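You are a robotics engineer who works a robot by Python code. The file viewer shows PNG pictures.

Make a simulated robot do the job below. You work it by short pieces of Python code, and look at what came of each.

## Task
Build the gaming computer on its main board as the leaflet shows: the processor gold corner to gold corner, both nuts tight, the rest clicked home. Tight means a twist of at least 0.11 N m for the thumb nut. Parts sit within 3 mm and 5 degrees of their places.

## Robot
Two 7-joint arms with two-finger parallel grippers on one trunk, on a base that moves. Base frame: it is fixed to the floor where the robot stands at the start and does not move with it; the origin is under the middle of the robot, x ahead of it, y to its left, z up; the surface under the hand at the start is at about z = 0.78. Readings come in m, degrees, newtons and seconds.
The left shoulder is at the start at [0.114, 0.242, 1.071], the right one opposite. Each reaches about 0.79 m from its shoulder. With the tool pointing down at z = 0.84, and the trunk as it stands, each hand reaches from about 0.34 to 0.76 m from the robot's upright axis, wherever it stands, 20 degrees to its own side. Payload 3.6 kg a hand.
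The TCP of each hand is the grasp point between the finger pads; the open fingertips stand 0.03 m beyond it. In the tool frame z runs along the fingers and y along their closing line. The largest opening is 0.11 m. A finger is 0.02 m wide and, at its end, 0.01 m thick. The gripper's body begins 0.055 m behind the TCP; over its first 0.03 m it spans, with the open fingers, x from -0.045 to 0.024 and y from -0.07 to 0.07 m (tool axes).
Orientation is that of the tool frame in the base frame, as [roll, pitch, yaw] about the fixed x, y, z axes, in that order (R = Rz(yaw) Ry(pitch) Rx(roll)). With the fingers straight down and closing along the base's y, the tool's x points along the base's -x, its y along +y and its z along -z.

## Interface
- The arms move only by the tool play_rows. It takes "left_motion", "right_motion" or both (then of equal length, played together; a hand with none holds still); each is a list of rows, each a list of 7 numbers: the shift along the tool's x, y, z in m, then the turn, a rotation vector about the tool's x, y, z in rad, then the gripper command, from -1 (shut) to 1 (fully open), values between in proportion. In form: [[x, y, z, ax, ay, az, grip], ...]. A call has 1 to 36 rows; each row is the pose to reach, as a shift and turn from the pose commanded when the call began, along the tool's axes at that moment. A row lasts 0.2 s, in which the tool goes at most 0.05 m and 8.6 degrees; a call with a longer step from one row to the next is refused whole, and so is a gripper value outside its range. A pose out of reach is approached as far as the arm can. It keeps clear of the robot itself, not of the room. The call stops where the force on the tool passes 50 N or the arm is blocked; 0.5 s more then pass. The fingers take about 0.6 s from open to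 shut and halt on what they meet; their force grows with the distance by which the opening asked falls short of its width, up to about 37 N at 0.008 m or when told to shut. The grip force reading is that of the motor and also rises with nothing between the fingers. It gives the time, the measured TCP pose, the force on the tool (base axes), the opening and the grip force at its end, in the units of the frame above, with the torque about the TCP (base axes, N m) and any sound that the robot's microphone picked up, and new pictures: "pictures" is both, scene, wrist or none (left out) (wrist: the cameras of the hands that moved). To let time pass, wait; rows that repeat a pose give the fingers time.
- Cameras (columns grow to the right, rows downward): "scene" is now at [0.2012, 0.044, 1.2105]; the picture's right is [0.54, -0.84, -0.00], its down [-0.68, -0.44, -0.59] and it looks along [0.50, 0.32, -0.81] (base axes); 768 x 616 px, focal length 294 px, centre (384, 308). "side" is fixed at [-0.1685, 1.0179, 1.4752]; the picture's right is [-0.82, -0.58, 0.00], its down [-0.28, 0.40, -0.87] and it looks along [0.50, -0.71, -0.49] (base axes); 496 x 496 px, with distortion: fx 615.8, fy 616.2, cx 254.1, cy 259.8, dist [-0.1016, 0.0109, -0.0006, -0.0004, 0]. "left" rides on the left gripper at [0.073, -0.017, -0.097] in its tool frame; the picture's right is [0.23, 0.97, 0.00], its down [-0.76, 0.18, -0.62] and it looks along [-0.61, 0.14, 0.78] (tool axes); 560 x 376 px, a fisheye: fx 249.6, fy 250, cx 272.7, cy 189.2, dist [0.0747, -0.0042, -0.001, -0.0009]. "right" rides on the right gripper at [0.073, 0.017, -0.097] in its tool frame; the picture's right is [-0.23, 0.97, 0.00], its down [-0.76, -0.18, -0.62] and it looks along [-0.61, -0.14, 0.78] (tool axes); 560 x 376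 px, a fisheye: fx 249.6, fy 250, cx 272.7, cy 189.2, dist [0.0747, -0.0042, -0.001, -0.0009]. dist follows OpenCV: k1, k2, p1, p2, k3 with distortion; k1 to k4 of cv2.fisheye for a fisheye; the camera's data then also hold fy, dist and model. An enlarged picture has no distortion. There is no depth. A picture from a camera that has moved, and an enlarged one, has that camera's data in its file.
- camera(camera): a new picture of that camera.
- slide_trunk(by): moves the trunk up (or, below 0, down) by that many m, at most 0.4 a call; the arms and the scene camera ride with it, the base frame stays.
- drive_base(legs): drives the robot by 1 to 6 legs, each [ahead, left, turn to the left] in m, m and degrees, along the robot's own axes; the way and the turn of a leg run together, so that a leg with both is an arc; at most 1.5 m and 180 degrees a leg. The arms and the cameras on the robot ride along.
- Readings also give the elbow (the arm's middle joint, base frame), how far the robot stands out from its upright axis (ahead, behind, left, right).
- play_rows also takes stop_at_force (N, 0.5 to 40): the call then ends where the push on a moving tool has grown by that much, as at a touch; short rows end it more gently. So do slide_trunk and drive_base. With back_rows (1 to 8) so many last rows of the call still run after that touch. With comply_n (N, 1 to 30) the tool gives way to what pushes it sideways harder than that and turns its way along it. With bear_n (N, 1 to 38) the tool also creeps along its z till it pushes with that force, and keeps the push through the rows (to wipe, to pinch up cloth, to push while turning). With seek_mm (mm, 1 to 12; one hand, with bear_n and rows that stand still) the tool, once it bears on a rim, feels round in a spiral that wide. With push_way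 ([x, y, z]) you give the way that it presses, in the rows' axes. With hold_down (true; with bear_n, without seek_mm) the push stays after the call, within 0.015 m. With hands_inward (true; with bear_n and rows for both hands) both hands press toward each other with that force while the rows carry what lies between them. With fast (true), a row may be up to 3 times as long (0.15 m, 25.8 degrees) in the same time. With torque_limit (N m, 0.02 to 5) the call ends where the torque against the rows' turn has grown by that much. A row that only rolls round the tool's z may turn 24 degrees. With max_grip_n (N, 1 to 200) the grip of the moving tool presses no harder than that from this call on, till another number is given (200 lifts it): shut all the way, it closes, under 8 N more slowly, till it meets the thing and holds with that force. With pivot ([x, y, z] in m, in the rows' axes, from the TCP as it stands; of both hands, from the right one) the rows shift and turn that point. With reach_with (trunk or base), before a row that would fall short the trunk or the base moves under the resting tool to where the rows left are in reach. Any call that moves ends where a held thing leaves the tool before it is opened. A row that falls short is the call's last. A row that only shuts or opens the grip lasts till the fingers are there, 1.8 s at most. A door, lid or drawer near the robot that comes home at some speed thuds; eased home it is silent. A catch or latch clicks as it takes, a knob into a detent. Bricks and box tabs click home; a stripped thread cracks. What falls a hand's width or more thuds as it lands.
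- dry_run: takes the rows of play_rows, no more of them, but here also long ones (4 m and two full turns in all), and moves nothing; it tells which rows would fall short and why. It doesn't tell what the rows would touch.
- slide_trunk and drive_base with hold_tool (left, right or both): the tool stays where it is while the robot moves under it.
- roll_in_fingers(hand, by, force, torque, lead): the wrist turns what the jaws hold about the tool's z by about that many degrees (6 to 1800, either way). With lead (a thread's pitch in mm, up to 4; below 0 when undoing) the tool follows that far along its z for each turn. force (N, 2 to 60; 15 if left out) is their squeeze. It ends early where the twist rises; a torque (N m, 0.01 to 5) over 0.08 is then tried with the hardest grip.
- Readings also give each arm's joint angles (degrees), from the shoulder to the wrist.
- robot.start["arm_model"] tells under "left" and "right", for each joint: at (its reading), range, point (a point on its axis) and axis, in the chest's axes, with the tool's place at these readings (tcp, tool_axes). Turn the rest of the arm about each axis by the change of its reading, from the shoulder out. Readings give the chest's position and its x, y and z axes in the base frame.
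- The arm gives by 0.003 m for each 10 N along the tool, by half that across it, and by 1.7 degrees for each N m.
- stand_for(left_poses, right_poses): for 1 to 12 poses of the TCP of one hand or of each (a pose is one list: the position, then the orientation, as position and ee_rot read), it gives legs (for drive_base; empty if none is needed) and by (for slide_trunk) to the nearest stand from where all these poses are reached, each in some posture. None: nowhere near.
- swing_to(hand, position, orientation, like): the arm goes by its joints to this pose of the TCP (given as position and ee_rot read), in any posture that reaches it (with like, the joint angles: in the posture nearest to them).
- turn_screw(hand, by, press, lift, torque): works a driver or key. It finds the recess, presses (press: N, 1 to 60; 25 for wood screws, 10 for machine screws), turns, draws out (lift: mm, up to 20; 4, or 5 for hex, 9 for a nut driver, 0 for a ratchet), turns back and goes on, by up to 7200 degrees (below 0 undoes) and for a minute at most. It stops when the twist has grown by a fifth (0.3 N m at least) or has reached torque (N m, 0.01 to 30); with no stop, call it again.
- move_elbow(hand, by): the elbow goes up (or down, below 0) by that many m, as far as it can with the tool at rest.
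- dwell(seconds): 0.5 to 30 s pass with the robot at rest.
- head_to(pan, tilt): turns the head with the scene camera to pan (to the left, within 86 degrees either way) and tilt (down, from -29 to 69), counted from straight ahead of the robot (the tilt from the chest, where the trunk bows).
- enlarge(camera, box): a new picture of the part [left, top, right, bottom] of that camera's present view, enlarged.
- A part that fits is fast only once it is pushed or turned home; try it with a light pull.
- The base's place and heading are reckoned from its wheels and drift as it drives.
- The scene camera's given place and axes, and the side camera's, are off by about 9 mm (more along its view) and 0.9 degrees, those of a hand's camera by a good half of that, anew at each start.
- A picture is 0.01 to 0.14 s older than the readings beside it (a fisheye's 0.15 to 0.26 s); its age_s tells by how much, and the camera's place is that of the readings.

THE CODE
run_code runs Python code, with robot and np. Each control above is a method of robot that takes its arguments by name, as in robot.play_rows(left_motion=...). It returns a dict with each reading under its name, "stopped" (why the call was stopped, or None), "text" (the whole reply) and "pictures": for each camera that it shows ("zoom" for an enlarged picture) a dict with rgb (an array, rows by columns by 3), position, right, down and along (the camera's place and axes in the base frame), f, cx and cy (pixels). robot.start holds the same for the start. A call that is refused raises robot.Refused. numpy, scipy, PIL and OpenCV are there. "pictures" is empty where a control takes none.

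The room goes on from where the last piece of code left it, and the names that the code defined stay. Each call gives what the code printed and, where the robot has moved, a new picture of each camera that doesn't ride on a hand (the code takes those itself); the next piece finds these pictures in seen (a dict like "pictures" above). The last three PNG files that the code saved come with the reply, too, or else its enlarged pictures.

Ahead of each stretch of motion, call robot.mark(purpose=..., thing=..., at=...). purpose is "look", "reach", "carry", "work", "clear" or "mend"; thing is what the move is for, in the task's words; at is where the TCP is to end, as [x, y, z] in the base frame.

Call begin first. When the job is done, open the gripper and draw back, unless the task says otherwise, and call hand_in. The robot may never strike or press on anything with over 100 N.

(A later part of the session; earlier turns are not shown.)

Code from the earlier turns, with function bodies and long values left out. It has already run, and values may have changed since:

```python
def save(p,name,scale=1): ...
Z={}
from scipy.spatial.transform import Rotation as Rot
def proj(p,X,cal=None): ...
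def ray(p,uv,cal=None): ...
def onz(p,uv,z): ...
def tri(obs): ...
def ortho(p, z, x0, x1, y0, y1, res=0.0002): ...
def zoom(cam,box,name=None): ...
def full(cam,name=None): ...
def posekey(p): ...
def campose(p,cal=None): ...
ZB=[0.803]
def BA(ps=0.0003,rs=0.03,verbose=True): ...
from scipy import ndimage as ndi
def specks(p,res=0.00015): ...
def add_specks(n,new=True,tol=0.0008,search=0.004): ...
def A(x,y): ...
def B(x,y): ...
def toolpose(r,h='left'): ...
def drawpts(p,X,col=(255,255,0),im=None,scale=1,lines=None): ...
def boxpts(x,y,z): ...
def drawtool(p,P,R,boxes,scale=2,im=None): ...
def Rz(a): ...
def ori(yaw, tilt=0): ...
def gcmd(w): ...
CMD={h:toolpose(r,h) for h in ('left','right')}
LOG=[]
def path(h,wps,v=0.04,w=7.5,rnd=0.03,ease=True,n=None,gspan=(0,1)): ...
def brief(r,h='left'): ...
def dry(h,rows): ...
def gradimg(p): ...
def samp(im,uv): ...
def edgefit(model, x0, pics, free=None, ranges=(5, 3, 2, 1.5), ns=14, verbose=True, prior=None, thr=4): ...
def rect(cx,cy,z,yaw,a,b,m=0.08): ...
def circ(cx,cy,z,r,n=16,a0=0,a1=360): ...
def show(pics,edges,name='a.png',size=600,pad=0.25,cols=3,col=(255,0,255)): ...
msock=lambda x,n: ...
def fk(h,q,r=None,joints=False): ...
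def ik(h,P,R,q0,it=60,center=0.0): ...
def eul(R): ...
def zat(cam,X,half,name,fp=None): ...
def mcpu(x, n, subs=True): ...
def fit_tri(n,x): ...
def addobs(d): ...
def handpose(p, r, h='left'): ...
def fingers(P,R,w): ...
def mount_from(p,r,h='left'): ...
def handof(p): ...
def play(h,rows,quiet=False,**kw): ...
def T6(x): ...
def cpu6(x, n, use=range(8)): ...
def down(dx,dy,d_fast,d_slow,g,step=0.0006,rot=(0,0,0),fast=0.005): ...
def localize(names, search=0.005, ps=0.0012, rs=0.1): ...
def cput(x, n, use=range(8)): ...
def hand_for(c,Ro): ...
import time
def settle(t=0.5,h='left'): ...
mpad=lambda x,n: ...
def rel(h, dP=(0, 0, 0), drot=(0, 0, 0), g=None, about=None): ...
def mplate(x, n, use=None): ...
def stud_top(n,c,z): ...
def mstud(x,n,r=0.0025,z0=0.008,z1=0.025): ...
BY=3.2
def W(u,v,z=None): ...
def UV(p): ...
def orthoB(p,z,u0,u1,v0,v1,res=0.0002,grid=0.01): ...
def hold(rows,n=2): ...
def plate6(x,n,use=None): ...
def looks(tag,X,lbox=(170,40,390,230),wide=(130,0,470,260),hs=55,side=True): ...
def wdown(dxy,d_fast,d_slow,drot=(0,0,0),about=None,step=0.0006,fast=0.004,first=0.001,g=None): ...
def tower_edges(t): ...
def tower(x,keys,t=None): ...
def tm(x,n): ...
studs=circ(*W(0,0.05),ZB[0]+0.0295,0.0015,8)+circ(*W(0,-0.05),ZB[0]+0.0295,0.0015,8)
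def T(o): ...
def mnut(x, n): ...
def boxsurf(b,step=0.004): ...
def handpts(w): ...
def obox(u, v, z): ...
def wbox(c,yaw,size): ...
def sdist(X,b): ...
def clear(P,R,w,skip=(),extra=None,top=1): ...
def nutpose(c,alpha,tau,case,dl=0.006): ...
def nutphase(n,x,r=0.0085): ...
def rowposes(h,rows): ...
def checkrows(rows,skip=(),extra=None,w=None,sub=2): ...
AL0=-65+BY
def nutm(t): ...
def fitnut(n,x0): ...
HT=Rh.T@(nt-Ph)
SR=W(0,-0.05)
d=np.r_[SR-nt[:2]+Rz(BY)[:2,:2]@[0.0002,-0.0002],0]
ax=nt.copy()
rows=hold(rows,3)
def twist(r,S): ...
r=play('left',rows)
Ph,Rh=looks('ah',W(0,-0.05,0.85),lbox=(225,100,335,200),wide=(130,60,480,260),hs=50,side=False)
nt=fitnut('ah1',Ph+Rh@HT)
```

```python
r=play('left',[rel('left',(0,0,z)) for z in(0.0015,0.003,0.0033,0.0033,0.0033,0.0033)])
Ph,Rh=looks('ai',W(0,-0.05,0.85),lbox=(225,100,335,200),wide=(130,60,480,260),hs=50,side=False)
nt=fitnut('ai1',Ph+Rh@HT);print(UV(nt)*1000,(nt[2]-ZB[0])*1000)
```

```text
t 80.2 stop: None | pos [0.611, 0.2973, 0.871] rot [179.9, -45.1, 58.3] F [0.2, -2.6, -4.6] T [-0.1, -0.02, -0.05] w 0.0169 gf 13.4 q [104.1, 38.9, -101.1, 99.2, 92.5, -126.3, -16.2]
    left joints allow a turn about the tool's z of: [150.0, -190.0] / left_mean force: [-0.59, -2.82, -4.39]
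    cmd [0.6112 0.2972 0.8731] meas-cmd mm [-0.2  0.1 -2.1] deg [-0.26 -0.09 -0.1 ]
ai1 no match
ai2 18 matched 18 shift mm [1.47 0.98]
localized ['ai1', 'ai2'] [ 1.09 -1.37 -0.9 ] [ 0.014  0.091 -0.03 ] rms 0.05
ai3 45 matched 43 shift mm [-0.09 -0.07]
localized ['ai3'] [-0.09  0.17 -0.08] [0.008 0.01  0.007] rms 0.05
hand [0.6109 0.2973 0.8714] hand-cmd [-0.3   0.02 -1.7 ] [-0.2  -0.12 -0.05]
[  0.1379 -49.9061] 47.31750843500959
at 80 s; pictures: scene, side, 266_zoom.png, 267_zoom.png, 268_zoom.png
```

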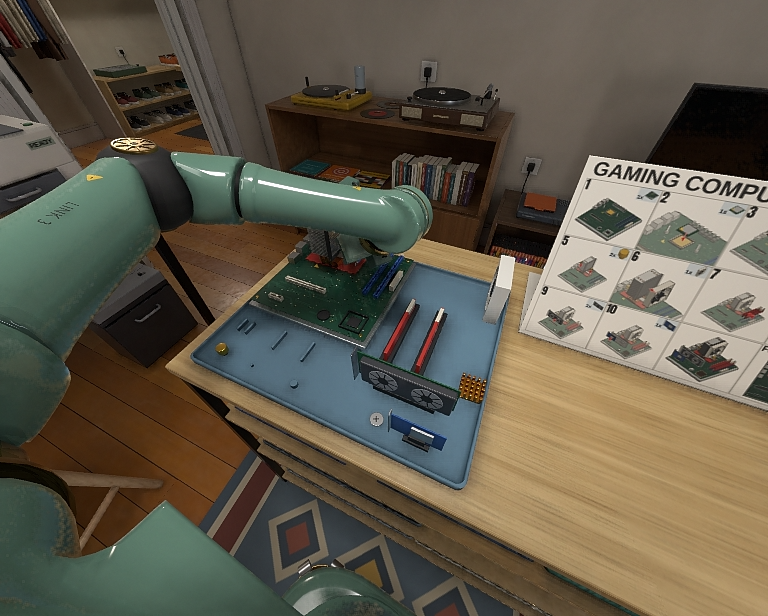

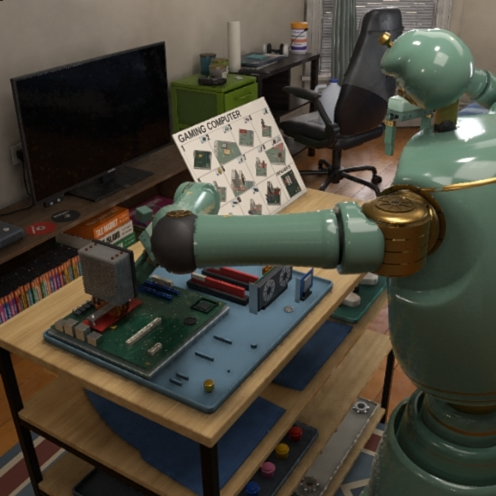

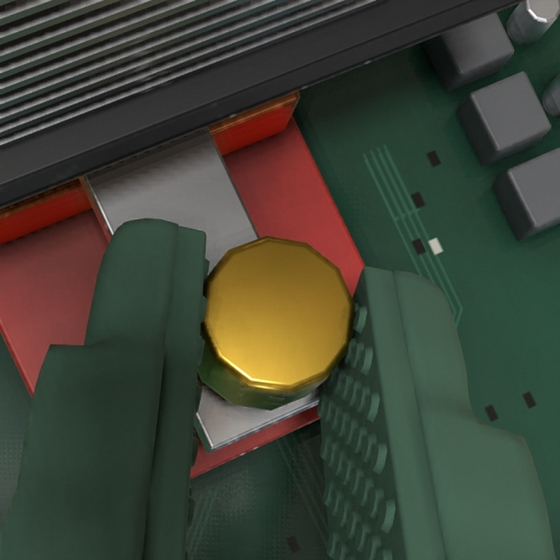

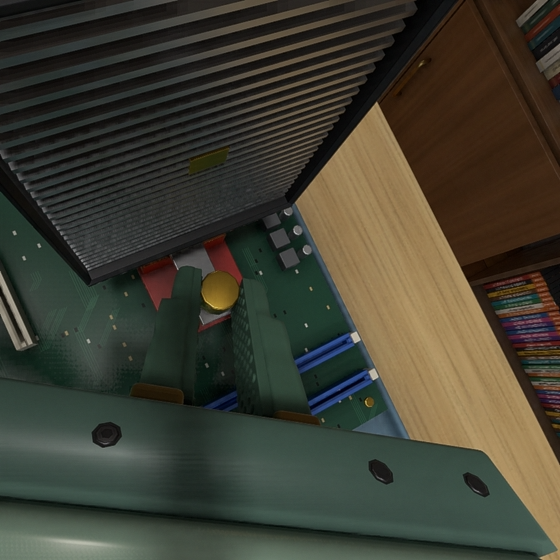

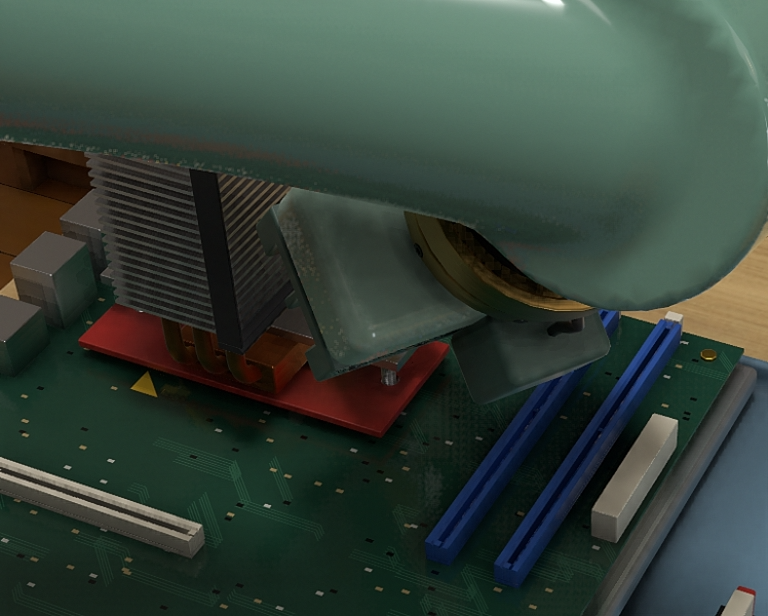

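```python
def absrow(P,R,g):
    P0,R0=CMD['left'];return [float(a) for a in list(R0.T@(P-P0))+list(Rot.from_matrix(R0.T@R).as_rotvec())+[g]]
def swingpose(N,a,dz):
    D=Rz(a);S=np.r_[N['S'],0];return S+D@(N['P']-S)+[0,0,dz],D@N['R']
def prof(span,mx=8.3):
    n=int(np.ceil(abs(span)/mx+0.9));w=np.ones(n);w[0]=w[-1]=0.55;return np.cumsum(w)/w.sum()
def cycle(N,span=60,pitch=0.0008,wopen=0.0232,grip=9,tl=0.12):
    # N: P,R = hand pose at the clockwise end of a stroke; dz = how far the nut has sunk
    g=gcmd(wopen);a0=N.get('a',0)
    rows=[absrow(*swingpose(N,a0,N['dz']),g)]+[absrow(*swingpose(N,a0+(span-a0)*k,N['dz']),g) for k in prof(span-a0)]
    rows.append(rows[-1][:6]+[-1.0])
    r1=play('left',rows,quiet=True,max_grip_n=grip)
    if r1['stopped']: brief(r1);return r1,None
    rows=hold([absrow(*swingpose(N,span*(1-k),N['dz']-pitch*span/360*k),-1.0) for k in prof(span)],2)
    r=play('left',rows,quiet=True,torque_limit=tl)
    N['dz']-=pitch*span/360;N['n']+=1;N['a']=0;tw=twist(r,N['S'])
    ex=[l for l in r1['text'].split('\n')+r['text'].split('\n') if 'sound' in l or 'stopped' in l]
    print(N['n'],'t',r['time_s'],'grip F',r1['left_contact_force'],'w',r1['left_gripper_width'],'| end F',r.get('left_mean force',r['left_contact_force']),'twist',tw,'w',r['left_gripper_width'],'gf',r['left_grip_force'],ex)
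    return r,tw
NR=dict(S=SR,P=CMD['left'][0]-[0.0002,0.0001,0.0018],R=CMD['left'][1],dz=0.0,n=1)
for a in(0,30,60): print(clear(*swingpose(NR,a,0),0.0232,skip=[('tips','bar')],top=2))
for i in range(3):
    r,tw=cycle(NR)
    if r['stopped'] or abs(tw)>0.09: break
Ph,Rh=looks('aj',W(0,-0.05,0.85),lbox=(225,100,335,200),wide=(130,60,480,260),hs=50,side=False)
```

```text
[(2.2, 'tips', 'collar'), (8.5, 'tips', 'fins')]
[(11.5, 'tips', 'collar'), (17.7, 'tips', 'fins')]
[(5.0, 'tips', 'collar'), (11.2, 'tips', 'fins')]
2 t 85.7 grip F [1.1, 1.2, 0.0] w 0.017 | end F [-1.01, -2.23, 0.37] twist 0.008 w 0.0165 gf 8.4 []
3 t 91.6 grip F [1.2, 1.0, 0.5] w 0.0172 | end F [-0.43, -1.0, 0.67] twist -0.056 w 0.017 gf 7.0 []
4 t 97.2 grip F [1.1, 1.7, 0.8] w 0.017 | end F [-0.41, -1.14, 0.6] twist -0.024 w 0.0171 gf 8.8 []
aj1 no match
aj2 18 matched 17 shift mm [1.55 0.46]
localized ['aj1', 'aj2'] [ 1.16 -0.85 -0.45] [ 0.033  0.035 -0.226] rms 0.05
aj3 46 matched 44 shift mm [-0.15 -0.06]
localized ['aj3'] [-0.14  0.3  -0.09] [0.017 0.011 0.002] rms 0.04
hand [0.6108 0.297  0.8717] hand-cmd [-0.24 -0.13  0.87] [-0.16 -0.22  0.1 ]
at 97 s; pictures: scene, side, 276_zoom.png, 277_zoom.png, 278_zoom.png
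```

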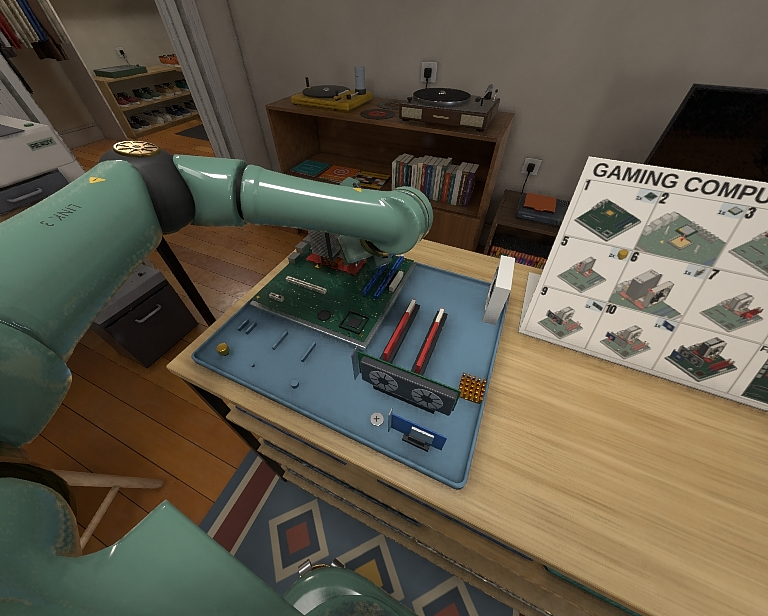

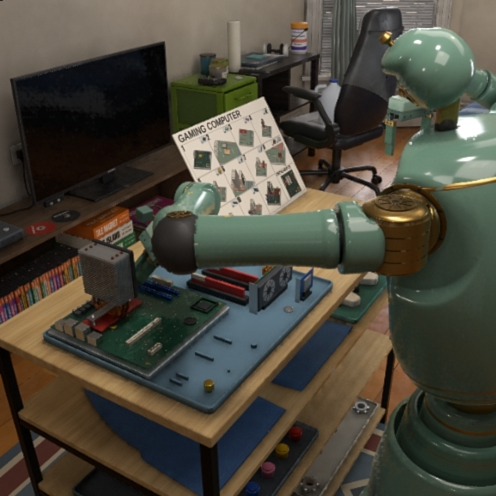

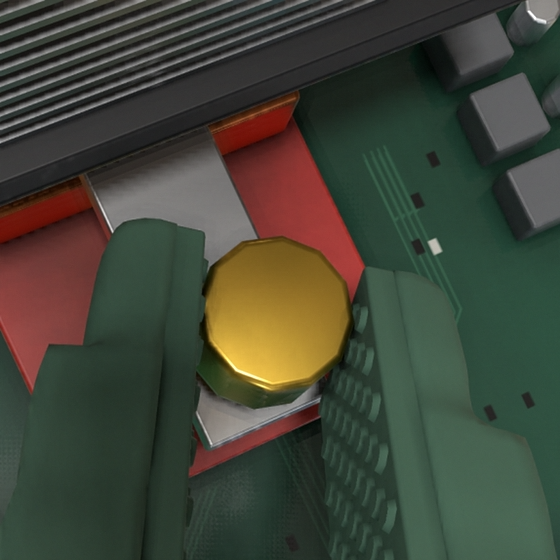

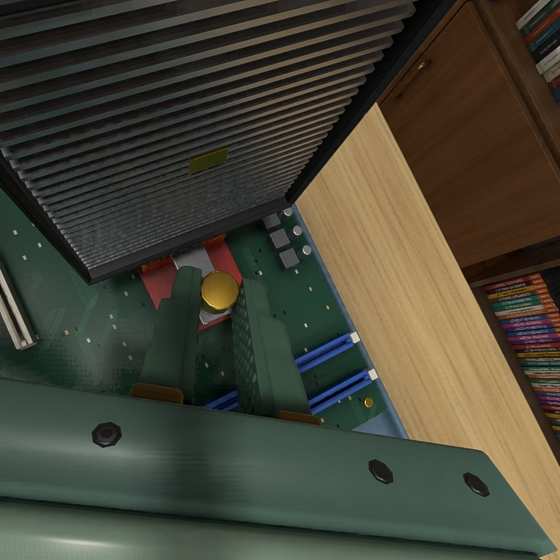

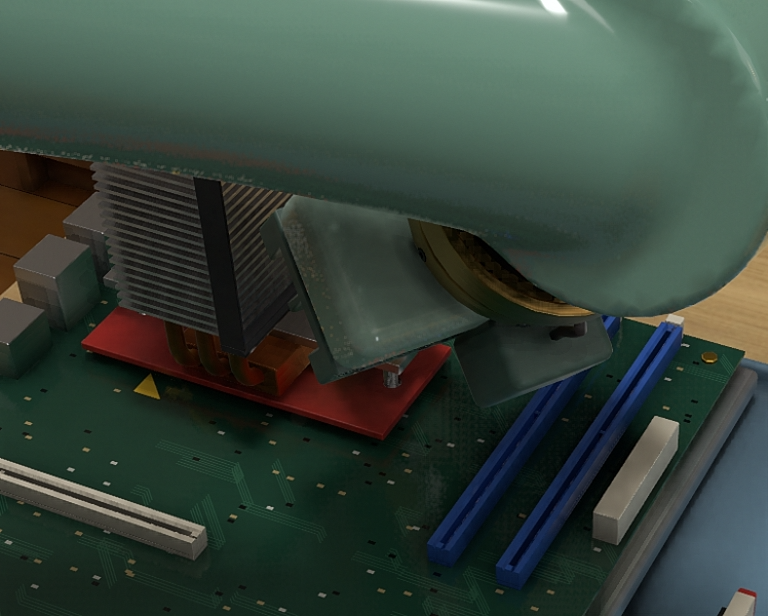

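```python
def cycle(N,span=60,pitch=0.0008,wopen=0.0232,grip=9,tl=0.12,peek=None):
    g=gcmd(wopen);a0=N.get('a',0)
    rows=[absrow(*swingpose(N,a0,N['dz']),g)]+[absrow(*swingpose(N,a0+(span-a0)*k,N['dz']),g) for k in prof(span-a0)]
    rows.append(rows[-1][:6]+[-1.0])
    r1=play('left',rows,quiet=True,max_grip_n=grip)
    if r1['stopped']: brief(r1);return r1,None
    if peek: peek(N)
    rows=hold([absrow(*swingpose(N,span*(1-k),N['dz']-pitch*span/360*k),-1.0) for k in prof(span)],2)
    r=play('left',rows,quiet=True,torque_limit=tl)
    N['dz']-=pitch*span/360;N['n']+=1;N['a']=0;tw=twist(r,N['S'])
    if r['stopped']:
        N['a']=float(np.degrees(Rot.from_matrix(CMD['left'][1]@N['R'].T).as_rotvec()[2]))
    ex=[l for l in r1['text'].split('\n')+r['text'].split('\n') if 'sound' in l or 'stopped' in l]
    print(N['n'],'t',r['time_s'],'grip F',r1['left_contact_force'],'w',r1['left_gripper_width'],'| end F',r.get('left_mean force',r['left_contact_force']),'twist',tw,'w',r['left_gripper_width'],'gf',r['left_grip_force'],ex)
    return r,tw
import io,contextlib
def quiet(f,*a,**k):
    with contextlib.redirect_stdout(io.StringIO()): return f(*a,**k)
def nutz(n,S,z0,a0,a1):
    o=campose(Z[n])[0];d=o[:2]-S;a=np.degrees(np.arctan2(d[1],d[0]))
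    return edgefit(lambda x,n:circ(S[0],S[1],x[0]-0.0006,0.0087,5,a+a0,a+a1),[z0],[n],ranges=(7,4,2),ns=5,verbose=False)[0]
def peekR(N):
    n='nr%d'%N['n'];zat('scene',W(0,-0.05,0.85),50,n);quiet(localize,[n])
    z=nutz(n,SR,N.get('z',ZB[0]+0.047),175,250);N['z']=z;N.setdefault('pics',[]).append((n,z));print('   after',N['n'],'strokes: nut top',round((z-ZB[0])*1000,2),'hand dz',round(N['dz']*1000,2))
for i in range(4):
    r,tw=cycle(NR,peek=peekR)
    if r['stopped'] or abs(tw)>0.09: break
zz=dict(NR['pics']);show(list(zz),lambda n:nutm(np.r_[SR,zz[n]]),size=480,pad=0.8,cols=4)
```

```text
after 4 strokes: nut top 49.51 hand dz -0.4
5 t 103.0 grip F [1.6, 2.0, 0.4] w 0.0171 | end F [-1.89, -0.59, 0.12] twist 0.037 w 0.0169 gf 8.4 []
   after 5 strokes: nut top 50.02 hand dz -0.53
6 t 109.2 grip F [1.8, 0.4, 1.7] w 0.0169 | end F [-0.25, -1.39, 1.12] twist -0.01 w 0.0162 gf 7.6 []
   after 6 strokes: nut top 49.19 hand dz -0.67
7 t 114.8 grip F [2.1, 0.7, 0.9] w 0.0169 | end F [-0.4, -0.97, 0.45] twist 0.005 w 0.0167 gf 7.6 []
   after 7 strokes: nut top 49.62 hand dz -0.8
8 t 120.5 grip F [2.7, -0.1, 0.8] w 0.0168 | end F [0.01, -2.19, 0.3] twist 0.004 w 0.0167 gf 7.7 []
at 121 s; pictures: scene, side, a.png
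```

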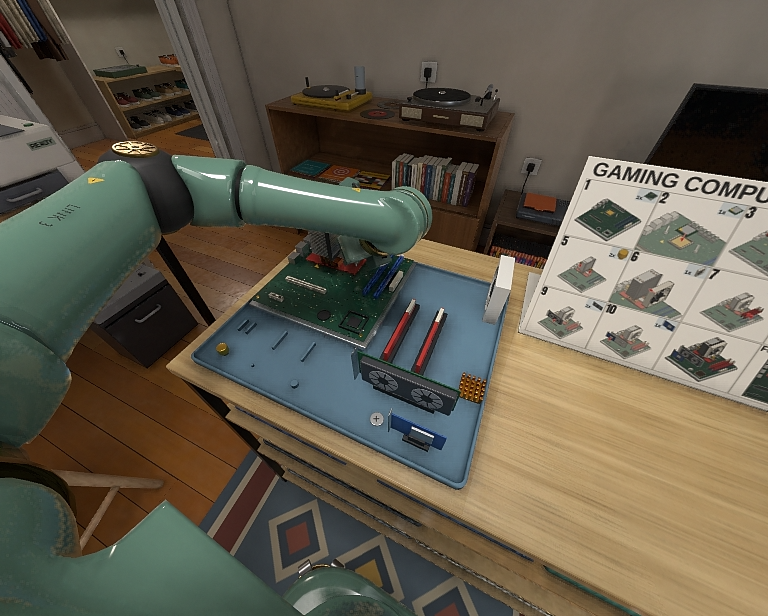

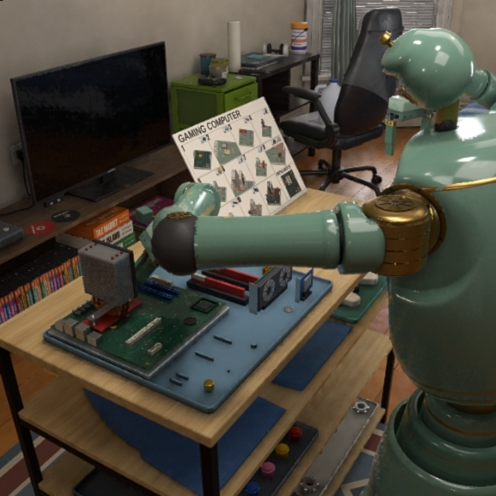

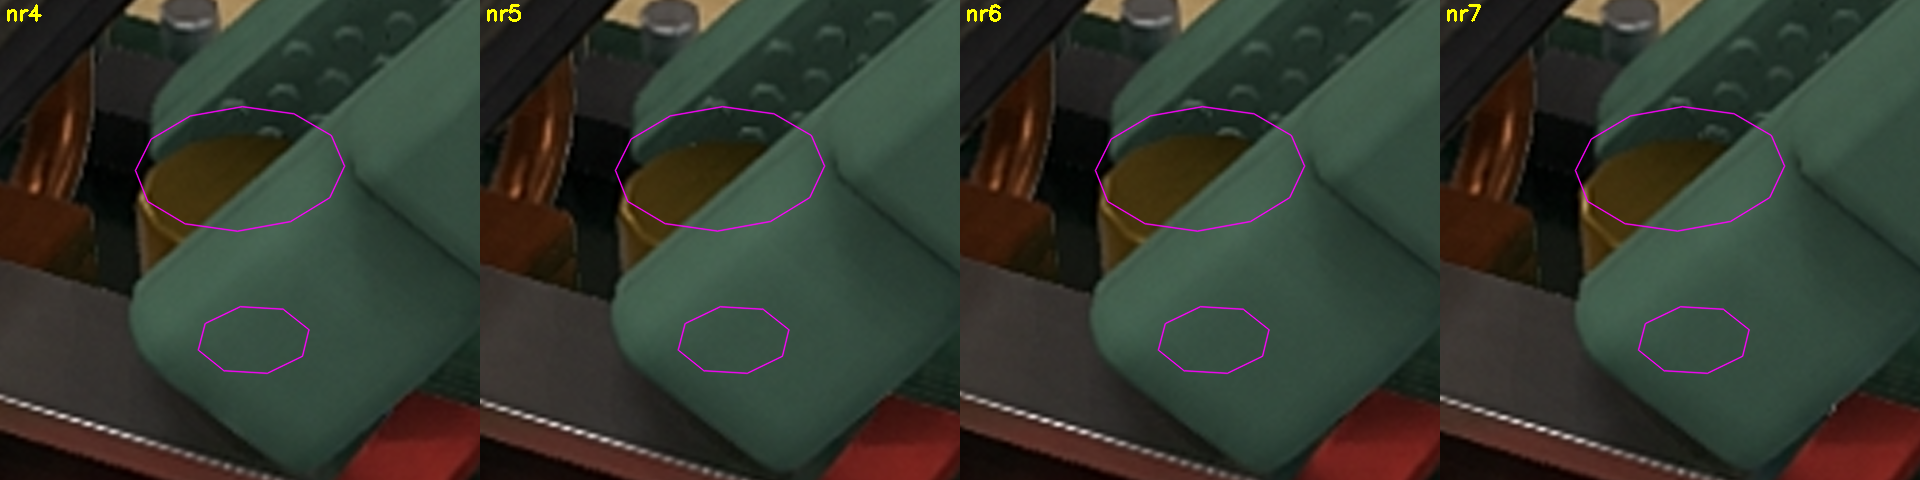

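```python
def nutz(n,S,a0=165,a1=235,zr=(0.036,0.052)):
    p=Z[n];im=gradimg(p);o=campose(p)[0];d=o[:2]-S;a=np.degrees(np.arctan2(d[1],d[0]))
    an=np.radians(a+np.linspace(a0,a1,25));zs=ZB[0]+np.arange(zr[0],zr[1],0.00004)
    X=np.stack([np.repeat((S[0]+0.0086*np.cos(an))[:,None],len(zs),1),np.repeat((S[1]+0.0086*np.sin(an))[:,None],len(zs),1),np.tile(zs,(len(an),1))],-1)
    c=samp(im,proj(p,X));g=((c[...,0]-c[...,2])/(c.sum(-1)+10)).mean(0);g=ndi.gaussian_filter1d(g,4)
    return zs[np.argmin(np.gradient(g))]+0.0006
for n in ['ag3']+list(zz): print(n,round((nutz(n,SR,175,215)-ZB[0])*1000,2),round((nutz(n,SR,145,185)-ZB[0])*1000,2))
```

```text
ag3 49.96 50.04
nr4 46.8 46.72
nr5 46.6 46.6
nr6 46.56 46.4
nr7 46.44 46.36
at 121 s; pictures: none, as the robot has not moved
```

```python
def peekR(N):
    if N['n']%3: return
    n='nr%d'%N['n'];zat('scene',W(0,-0.05,0.85),50,n);quiet(localize,[n])
    z=(nutz(n,SR,175,215)+nutz(n,SR,145,185))/2;N['pics'].append((n,z));print('   after',N['n'],'strokes: nut top',round((z-ZB[0])*1000,2),'hand dz',round(N['dz']*1000,2))
NR['pics']=[];NR['P']=NR['P']+[0.0003,0,0]
t0=time.time()
for i in range(14):
    r,tw=cycle(NR,peek=peekR)
    if r['stopped'] or abs(tw)>0.09: break
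print(time.time()-t0)
zz=dict(NR['pics']);show(list(zz),lambda n:nutm(np.r_[SR,zz[n]]),size=400,pad=0.8,cols=5)
```

```text
9 t 126.4 grip F [3.1, 0.1, 2.0] w 0.0169 | end F [-2.07, 0.76, 0.69] twist -0.009 w 0.0169 gf 8.6 []
   after 9 strokes: nut top 46.12 hand dz -1.07
10 t 132.2 grip F [-0.9, -2.0, 0.0] w 0.0169 | end F [-3.29, 0.3, 0.12] twist 0.016 w 0.017 gf 9.4 []
11 t 138.0 grip F [2.8, -0.1, 0.1] w 0.017 | end F [-1.31, -1.11, 0.05] twist 0.052 w 0.017 gf 8.4 []
12 t 143.9 grip F [1.2, 1.2, 0.0] w 0.017 | end F [-0.96, -1.65, 0.41] twist -0.019 w 0.017 gf 9.2 []
   after 12 strokes: nut top 45.72 hand dz -1.47
13 t 149.7 grip F [1.7, 0.9, 0.4] w 0.017 | end F [-2.87, 0.94, 0.31] twist 0.027 w 0.017 gf 8.8 []
14 t 155.5 grip F [-1.2, 0.7, 1.7] w 0.017 | end F [-4.02, 0.34, 0.49] twist -0.016 w 0.0171 gf 8.5 []
15 t 161.1 grip F [3.6, -0.1, -0.5] w 0.0167 | end F [-4.54, -0.09, 0.12] twist -0.009 w 0.017 gf 8.9 []
   after 15 strokes: nut top 45.36 hand dz -1.87
16 t 167.2 grip F [0.5, -1.7, 0.0] w 0.0168 | end F [-0.5, -1.09, 1.18] twist -0.007 w 0.0167 gf 9.1 []
17 t 173.3 grip F [1.9, 1.2, 1.6] w 0.0168 | end F [-4.57, 0.38, 0.03] twist 0.012 w 0.0171 gf 9.0 []
18 t 179.3 grip F [-2.2, -0.6, 0.1] w 0.0166 | end F [-3.67, -1.41, -0.3] twist -0.014 w 0.017 gf 9.1 []
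   after 18 strokes: nut top 44.98 hand dz -2.27
19 t 185.4 grip F [0.3, 0.7, -0.5] w 0.017 | end F [-2.09, -0.35, 0.23] twist -0.029 w 0.017 gf 9.1 []
20 t 190.8 grip F [2.7, -0.8, 0.2] w 0.0167 | end F [-2.94, -2.08, 0.78] twist -0.024 w 0.017 gf 9.3 []
21 t 196.5 grip F [1.3, 1.7, 0.9] w 0.017 | end F [-4.96, -0.22, -0.25] twist 0.013 w 0.017 gf 9.0 []
   after 21 strokes: nut top 44.64 hand dz -2.67
22 t 202.7 grip F [1.9, 1.8, 0.8] w 0.0168 | end F [-4.14, -0.9, 0.23] twist 0.092 w 0.0169 gf 9.4 []
69.40028977394104
at 203 s; pictures: scene, side, a.png
```

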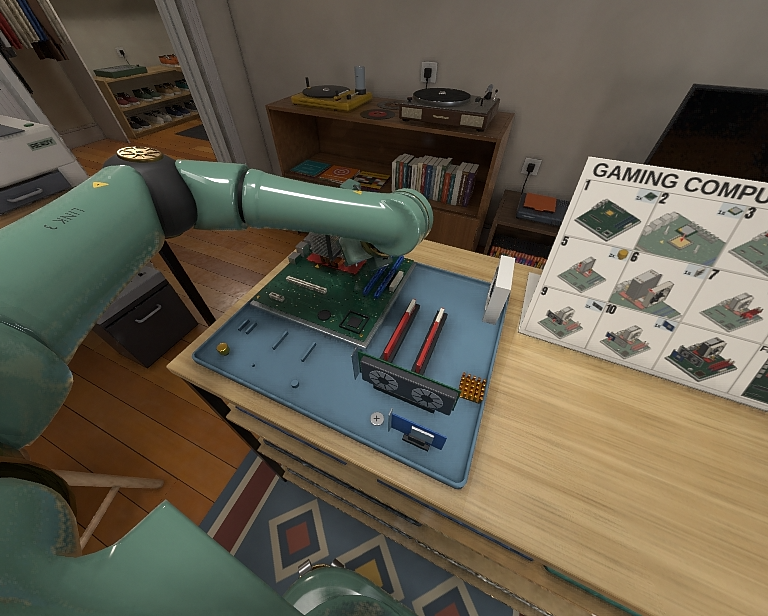

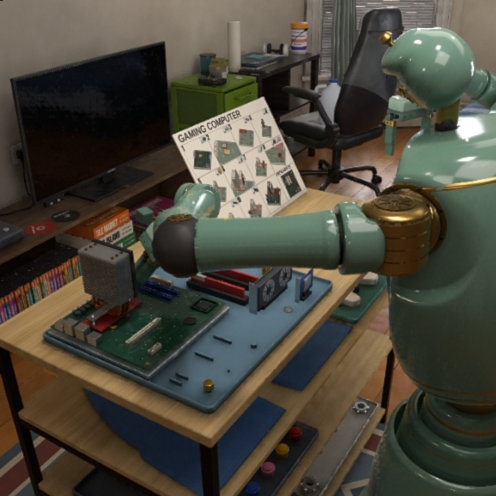

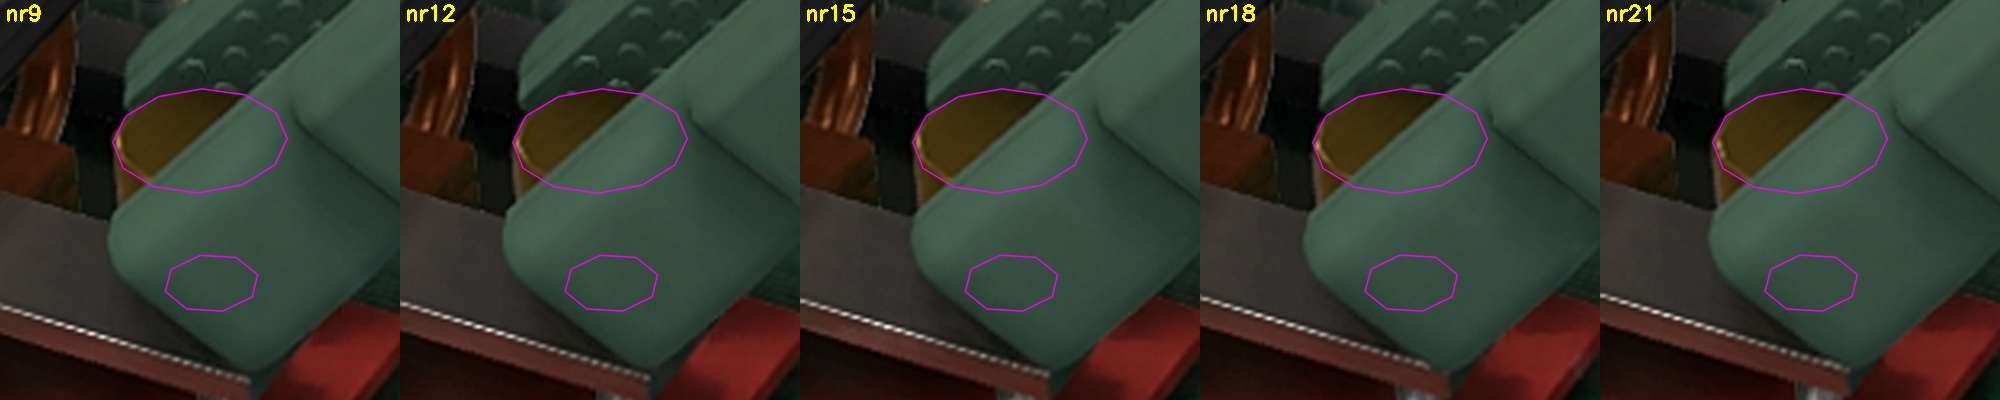

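```python
NR['pics']=[];NR['P']=NR['P']-[0.0005,0.0001,0];NR['dz']+=0.0002
for i in range(13):
    r,tw=cycle(NR,peek=peekR,pitch=0.00075)
    if r['stopped'] or abs(tw)>0.09: break
```

```text
23 t 208.8 grip F [2.6, 2.2, 2.3] w 0.0168 | end F [-0.12, -0.48, 1.59] twist -0.007 w 0.0171 gf 9.1 []
24 t 214.7 grip F [1.7, -0.1, 0.4] w 0.0166 | end F [-0.79, -1.32, 0.33] twist 0.021 w 0.017 gf 8.9 []
   after 24 strokes: nut top 44.34 hand dz -2.85
25 t 220.5 grip F [1.8, 0.6, 1.7] w 0.0168 | end F [-0.05, -1.09, 1.09] twist -0.02 w 0.017 gf 9.3 []
26 t 226.1 grip F [1.8, 1.8, 0.8] w 0.0172 | end F [0.16, -1.64, 0.18] twist 0.009 w 0.0172 gf 9.0 []
27 t 232.6 grip F [2.1, 1.7, -0.1] w 0.0172 | end F [0.43, -0.72, 0.79] twist -0.036 w 0.0172 gf 9.2 []
   after 27 strokes: nut top 44.02 hand dz -3.23
28 t 238.2 grip F [1.3, 2.0, 1.8] w 0.017 | end F [0.65, -1.07, 1.18] twist 0.012 w 0.017 gf 8.8 []
29 t 244.0 grip F [1.8, 0.5, 0.3] w 0.0171 | end F [0.54, -0.55, 0.81] twist 0.084 w 0.017 gf 8.6 []
30 t 249.4 grip F [3.7, 1.9, -0.3] w 0.017 | end F [0.75, -0.65, 1.46] twist 0.018 w 0.017 gf 9.1 []
   after 30 strokes: nut top 43.98 hand dz -3.6
31 t 255.1 grip F [1.3, 1.5, 0.3] w 0.017 | end F [2.34, -0.54, 1.32] twist 0.06 w 0.017 gf 8.7 []
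32 t 260.9 grip F [0.6, 1.2, -0.3] w 0.0171 | end F [0.74, -1.25, 0.77] twist -0.056 w 0.0171 gf 9.3 []
33 t 266.5 grip F [1.5, 1.3, -0.1] w 0.0172 | end F [2.15, -0.18, 1.09] twist 0.024 w 0.0172 gf 8.6 []
   after 33 strokes: nut top 43.96 hand dz -3.98
34 t 272.2 grip F [2.0, 1.7, 2.8] w 0.0173 | end F [2.15, -0.93, 0.85] twist -0.029 w 0.0172 gf 8.9 []
35 t 277.9 grip F [0.9, 1.9, -0.6] w 0.0172 | end F [2.31, -1.14, 0.5] twist 0.069 w 0.0172 gf 9.3 []
at 278 s; pictures: scene, side, 339_zoom.png, 346_zoom.png, 353_zoom.png
```

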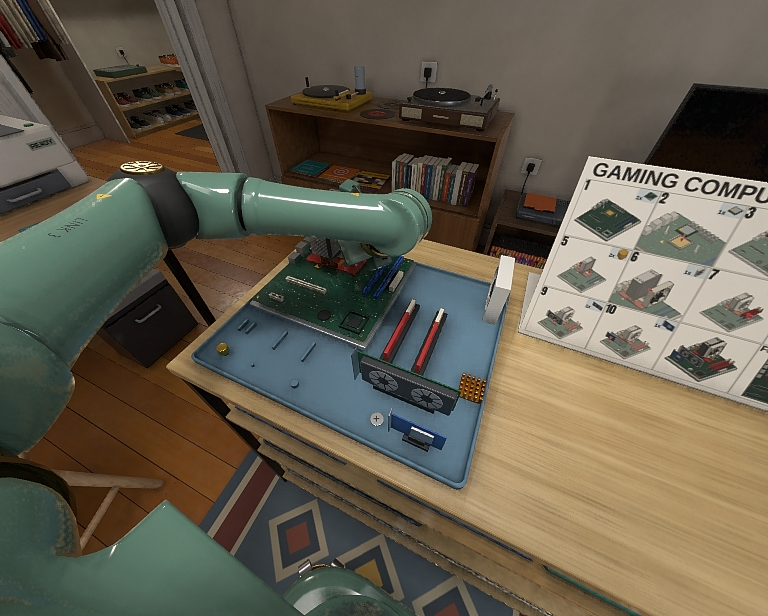

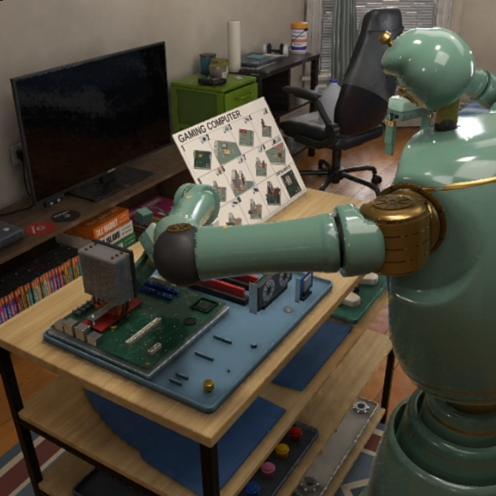

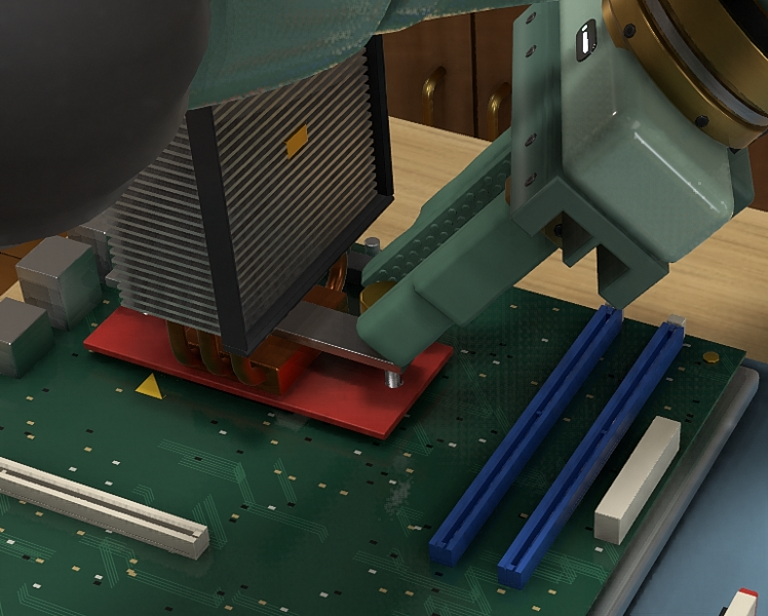

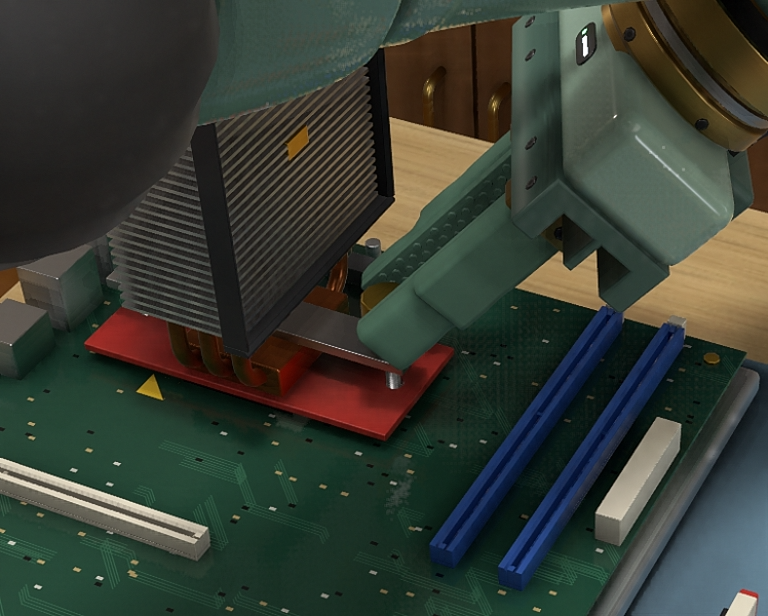

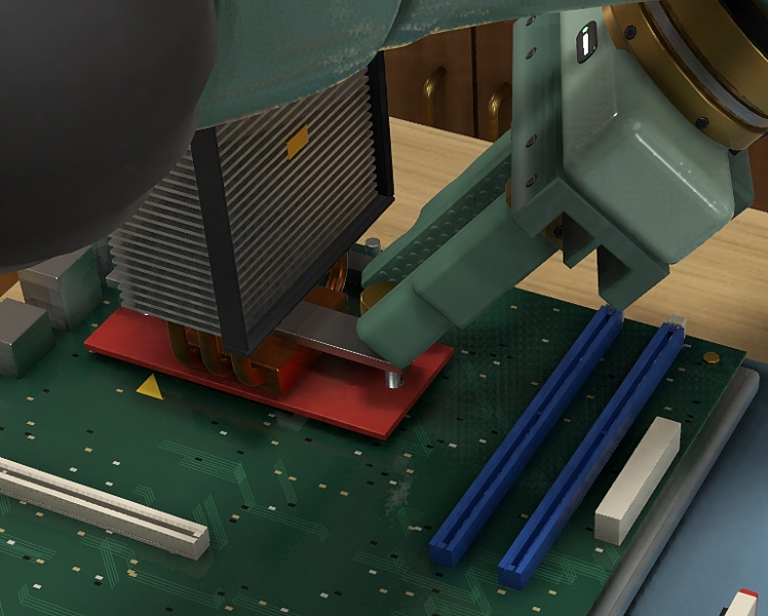

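```python
std=('time_s','left_','right_','trunk','robot x','stands','chest','head','left joints')
for i,l in enumerate(LOG):
    ex=[s for s in l[3]['text'].split('\n') if s and not s.startswith(std)]
    if ex: print(i,l[3]['time_s'],ex)
print(set(k for l in LOG for k in l[3]))
Ph,Rh=looks('ak',W(0,-0.05,0.85),lbox=(235,110,325,190),wide=(130,60,480,260),hs=50,side=False)
print(nutphase('ak1',np.r_[SR,ZB[0]+0.044]),nutphase('aj1',np.r_[SR,ZB[0]+0.0468]),nutphase('ai1',np.r_[SR,ZB[0]+0.0473]))
show(['ak1','nr33'],lambda n:nutm(np.r_[SR,ZB[0]+0.044])[:12],size=800,pad=1.0)
```

```text
0 4.7 ["right joints allow a turn about the tool's z of: [330.0, 0.0]"]
2 14.7 ["stopped in row 7 (left hand): the force on the tool changed by as much as was asked; the commanded pose now lies on the row's line, as far along as the tool got"]
4 18.3 ['stopped in row 13 (left hand): the held thing left the tool; the commanded pose is now the measured one']
21 61.4 ["stopped in row 15 (left hand): the force on the tool changed by as much as was asked; the commanded pose now lies on the row's line, as far along as the tool got"]
27 75.2 ["stopped in row 9 (left hand): the force on the tool changed by as much as was asked; the commanded pose now lies on the row's line, as far along as the tool got"]
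{'left_grip_force', 'left_position', "right joints allow a turn about the tool's z of", 'right_joint angles', 'left_elbow', 'stopped', 'right_wrist_torque', 'left_wrist_torque', 'right_contact_force', 'left_ee_rot', 'right_mean force', 'right_ee_rot', 'stopped in row 15 (left hand)', 'left_mean force', 'robot x, y, heading', 'right_elbow', 'right_position', 'trunk travel left (down, up)', 'stopped in row 13 (left hand)', 'time_s', 'right_grip_force', 'right_gripper_width', 'head pan, tilt', 'left_gripper_width', 'stopped in row 7 (left hand)', 'text', 'chest axes', 'stopped in row 9 (left hand)', "left joints allow a turn about the tool's z of", 'stands out', 'chest position', 'left_joint angles', 'left_contact_force'}
ak1 no match
ak2 17 matched 17 shift mm [0.61 0.44]
localized ['ak1', 'ak2'] [ 0.35 -1.11 -0.75] [ 0.014  0.162 -0.454] rms 0.1
ak3 45 matched 44 shift mm [-0.45 -0.04]
localized ['ak3'] [ 0.07  0.35 -0.39] [ 0.006 -0.019 -0.026] rms 0.04
hand [0.6111 0.2976 0.868 ] hand-cmd [0.33 0.56 0.97] [-0.26 -0.46  0.26]
(np.float64(15.403378762902195), np.float64(0.07373722441339)) (np.float64(1.4500719617762001), np.float64(0.1248581670999368)) (np.float64(17.029061335790196), np.float64(0.0702443943735027))
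at 278 s; pictures: a.png
```

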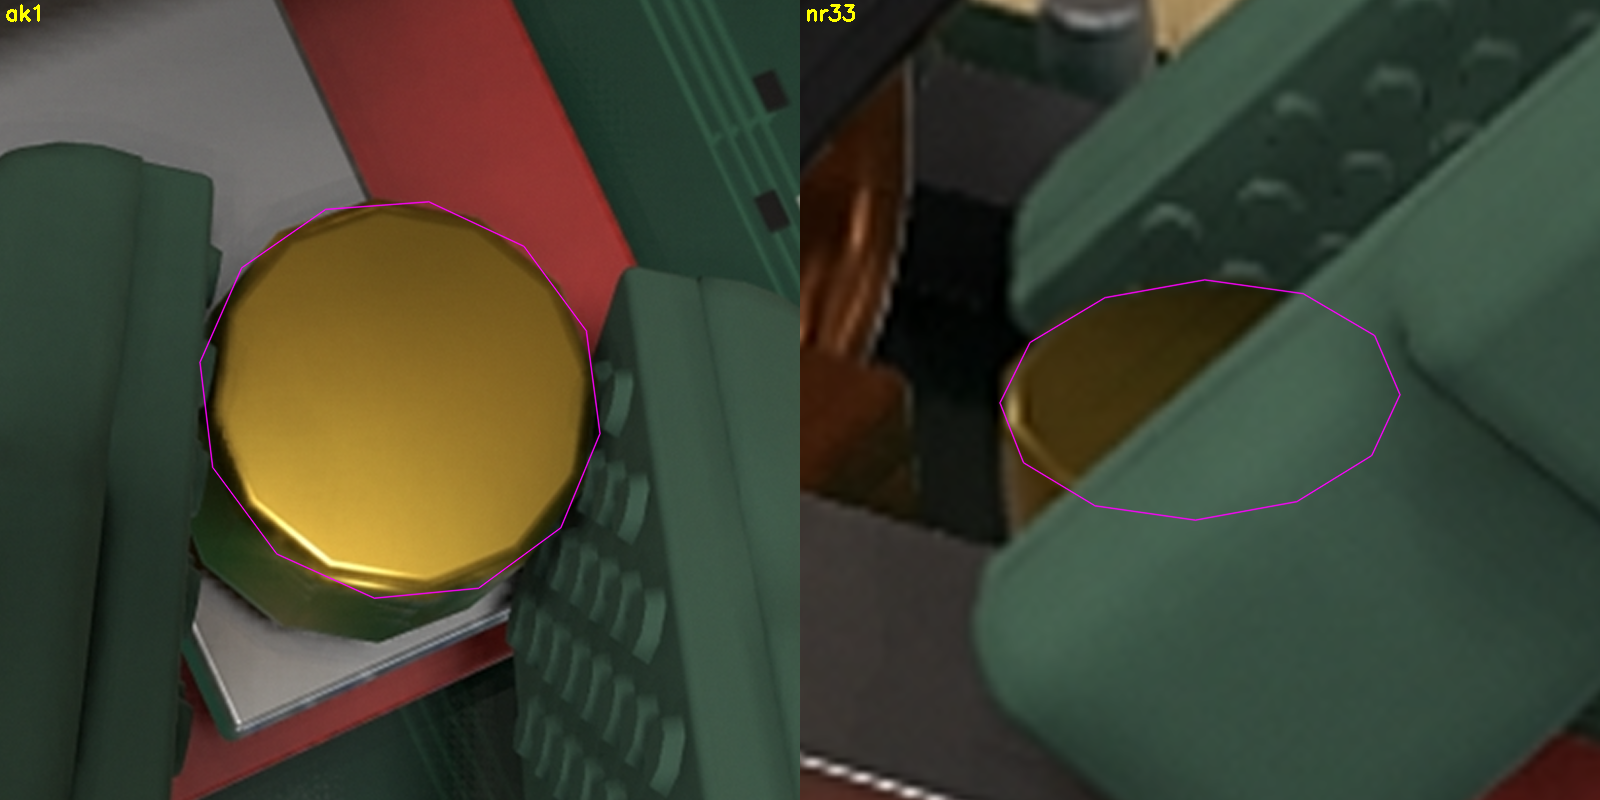

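```python
def regrip(N,a,grip,wopen=0.0232):
    g=gcmd(wopen);a0=N.get('a',0)
    rows=[absrow(*swingpose(N,a0,N['dz']),g)]+[absrow(*swingpose(N,a0+(a-a0)*k,N['dz']),g) for k in prof(a-a0)]
    rows.append(rows[-1][:6]+[-1.0]);r=play('left',rows,max_grip_n=grip);N['a']=a;return r
def tighten(N,by,step,tl):
    a0=N['a'];rows=[absrow(*swingpose(N,a0-k,N['dz']),-1.0) for k in np.arange(step,by+1e-6,step)]
    r=play('left',rows,torque_limit=tl)
    N['a']=float(np.degrees(Rot.from_matrix(CMD['left'][1]@N['R'].T).as_rotvec()[2]));print('a',round(N['a'],1),'twist',twist(r,N['S']));return r
NR['dz']+=0.0005;NR['P']=NR['P']+[0.0002,0,0]
r=regrip(NR,45,20);print('twist at rest',twist(r,SR))
zoom('left',[235,110,325,190],'al1')
r=tighten(NR,30,2.5,0.16)
zoom('left',[235,110,325,190],'al2')
print(nutphase('al1',np.r_[SR,ZB[0]+0.0435]),nutphase('al2',np.r_[SR,ZB[0]+0.0435]))
save(np.hstack([Z['al1']['rgb'],Z['al2']['rgb']]),'a.png',1.5)
```

```text
t 281.2 stop: None | pos [0.6255, 0.2963, 0.866] rot [-179.9, -45.1, 103.2] F [3.4, 0.8, 1.2] T [-0.07, 0.02, -0.02] w 0.0165 gf 18.3 q [105.6, 18.7, -107.8, 58.2, 128.9, -144.3, 17.1]
    left joints allow a turn about the tool's z of: [200.0, -170.0]
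    cmd [0.6253 0.2945 0.8675] meas-cmd mm [ 0.2  1.8 -1.5] deg [-0.15 -0.11 -0.06]
twist at rest 0.04
t 283.0 stop: stopped in row 5 (left hand): the torque grew by the amount asked; the commanded pose is now the measured one | pos [0.6222, 0.296, 0.868] rot [-179.9, -45.1, 92.6] F [-3.2, -0.5, -4.9] T [-0.12, 0.03, -0.02] w 0.0166 gf 18.0 q [105.3, 23.7, -105.0, 70.0, 120.7, -142.1, 12.1]
    left joints allow a turn about the tool's z of: [190.0, -180.0] / stopped in row 5 (left hand): the torque grew by the amount asked; the commanded pose is now the measured one
    cmd [0.6218 0.2941 0.8675] meas-cmd mm [0.4 1.9 0.5] deg [-0.17 -0.08 -0.03]
a 34.4 twist -0.075
(np.float64(1.8740168465625509), np.float64(0.05112806244279687)) (np.float64(11.247710107784437), np.float64(0.10611238812365488))
at 283 s; pictures: scene, side, a.png
```

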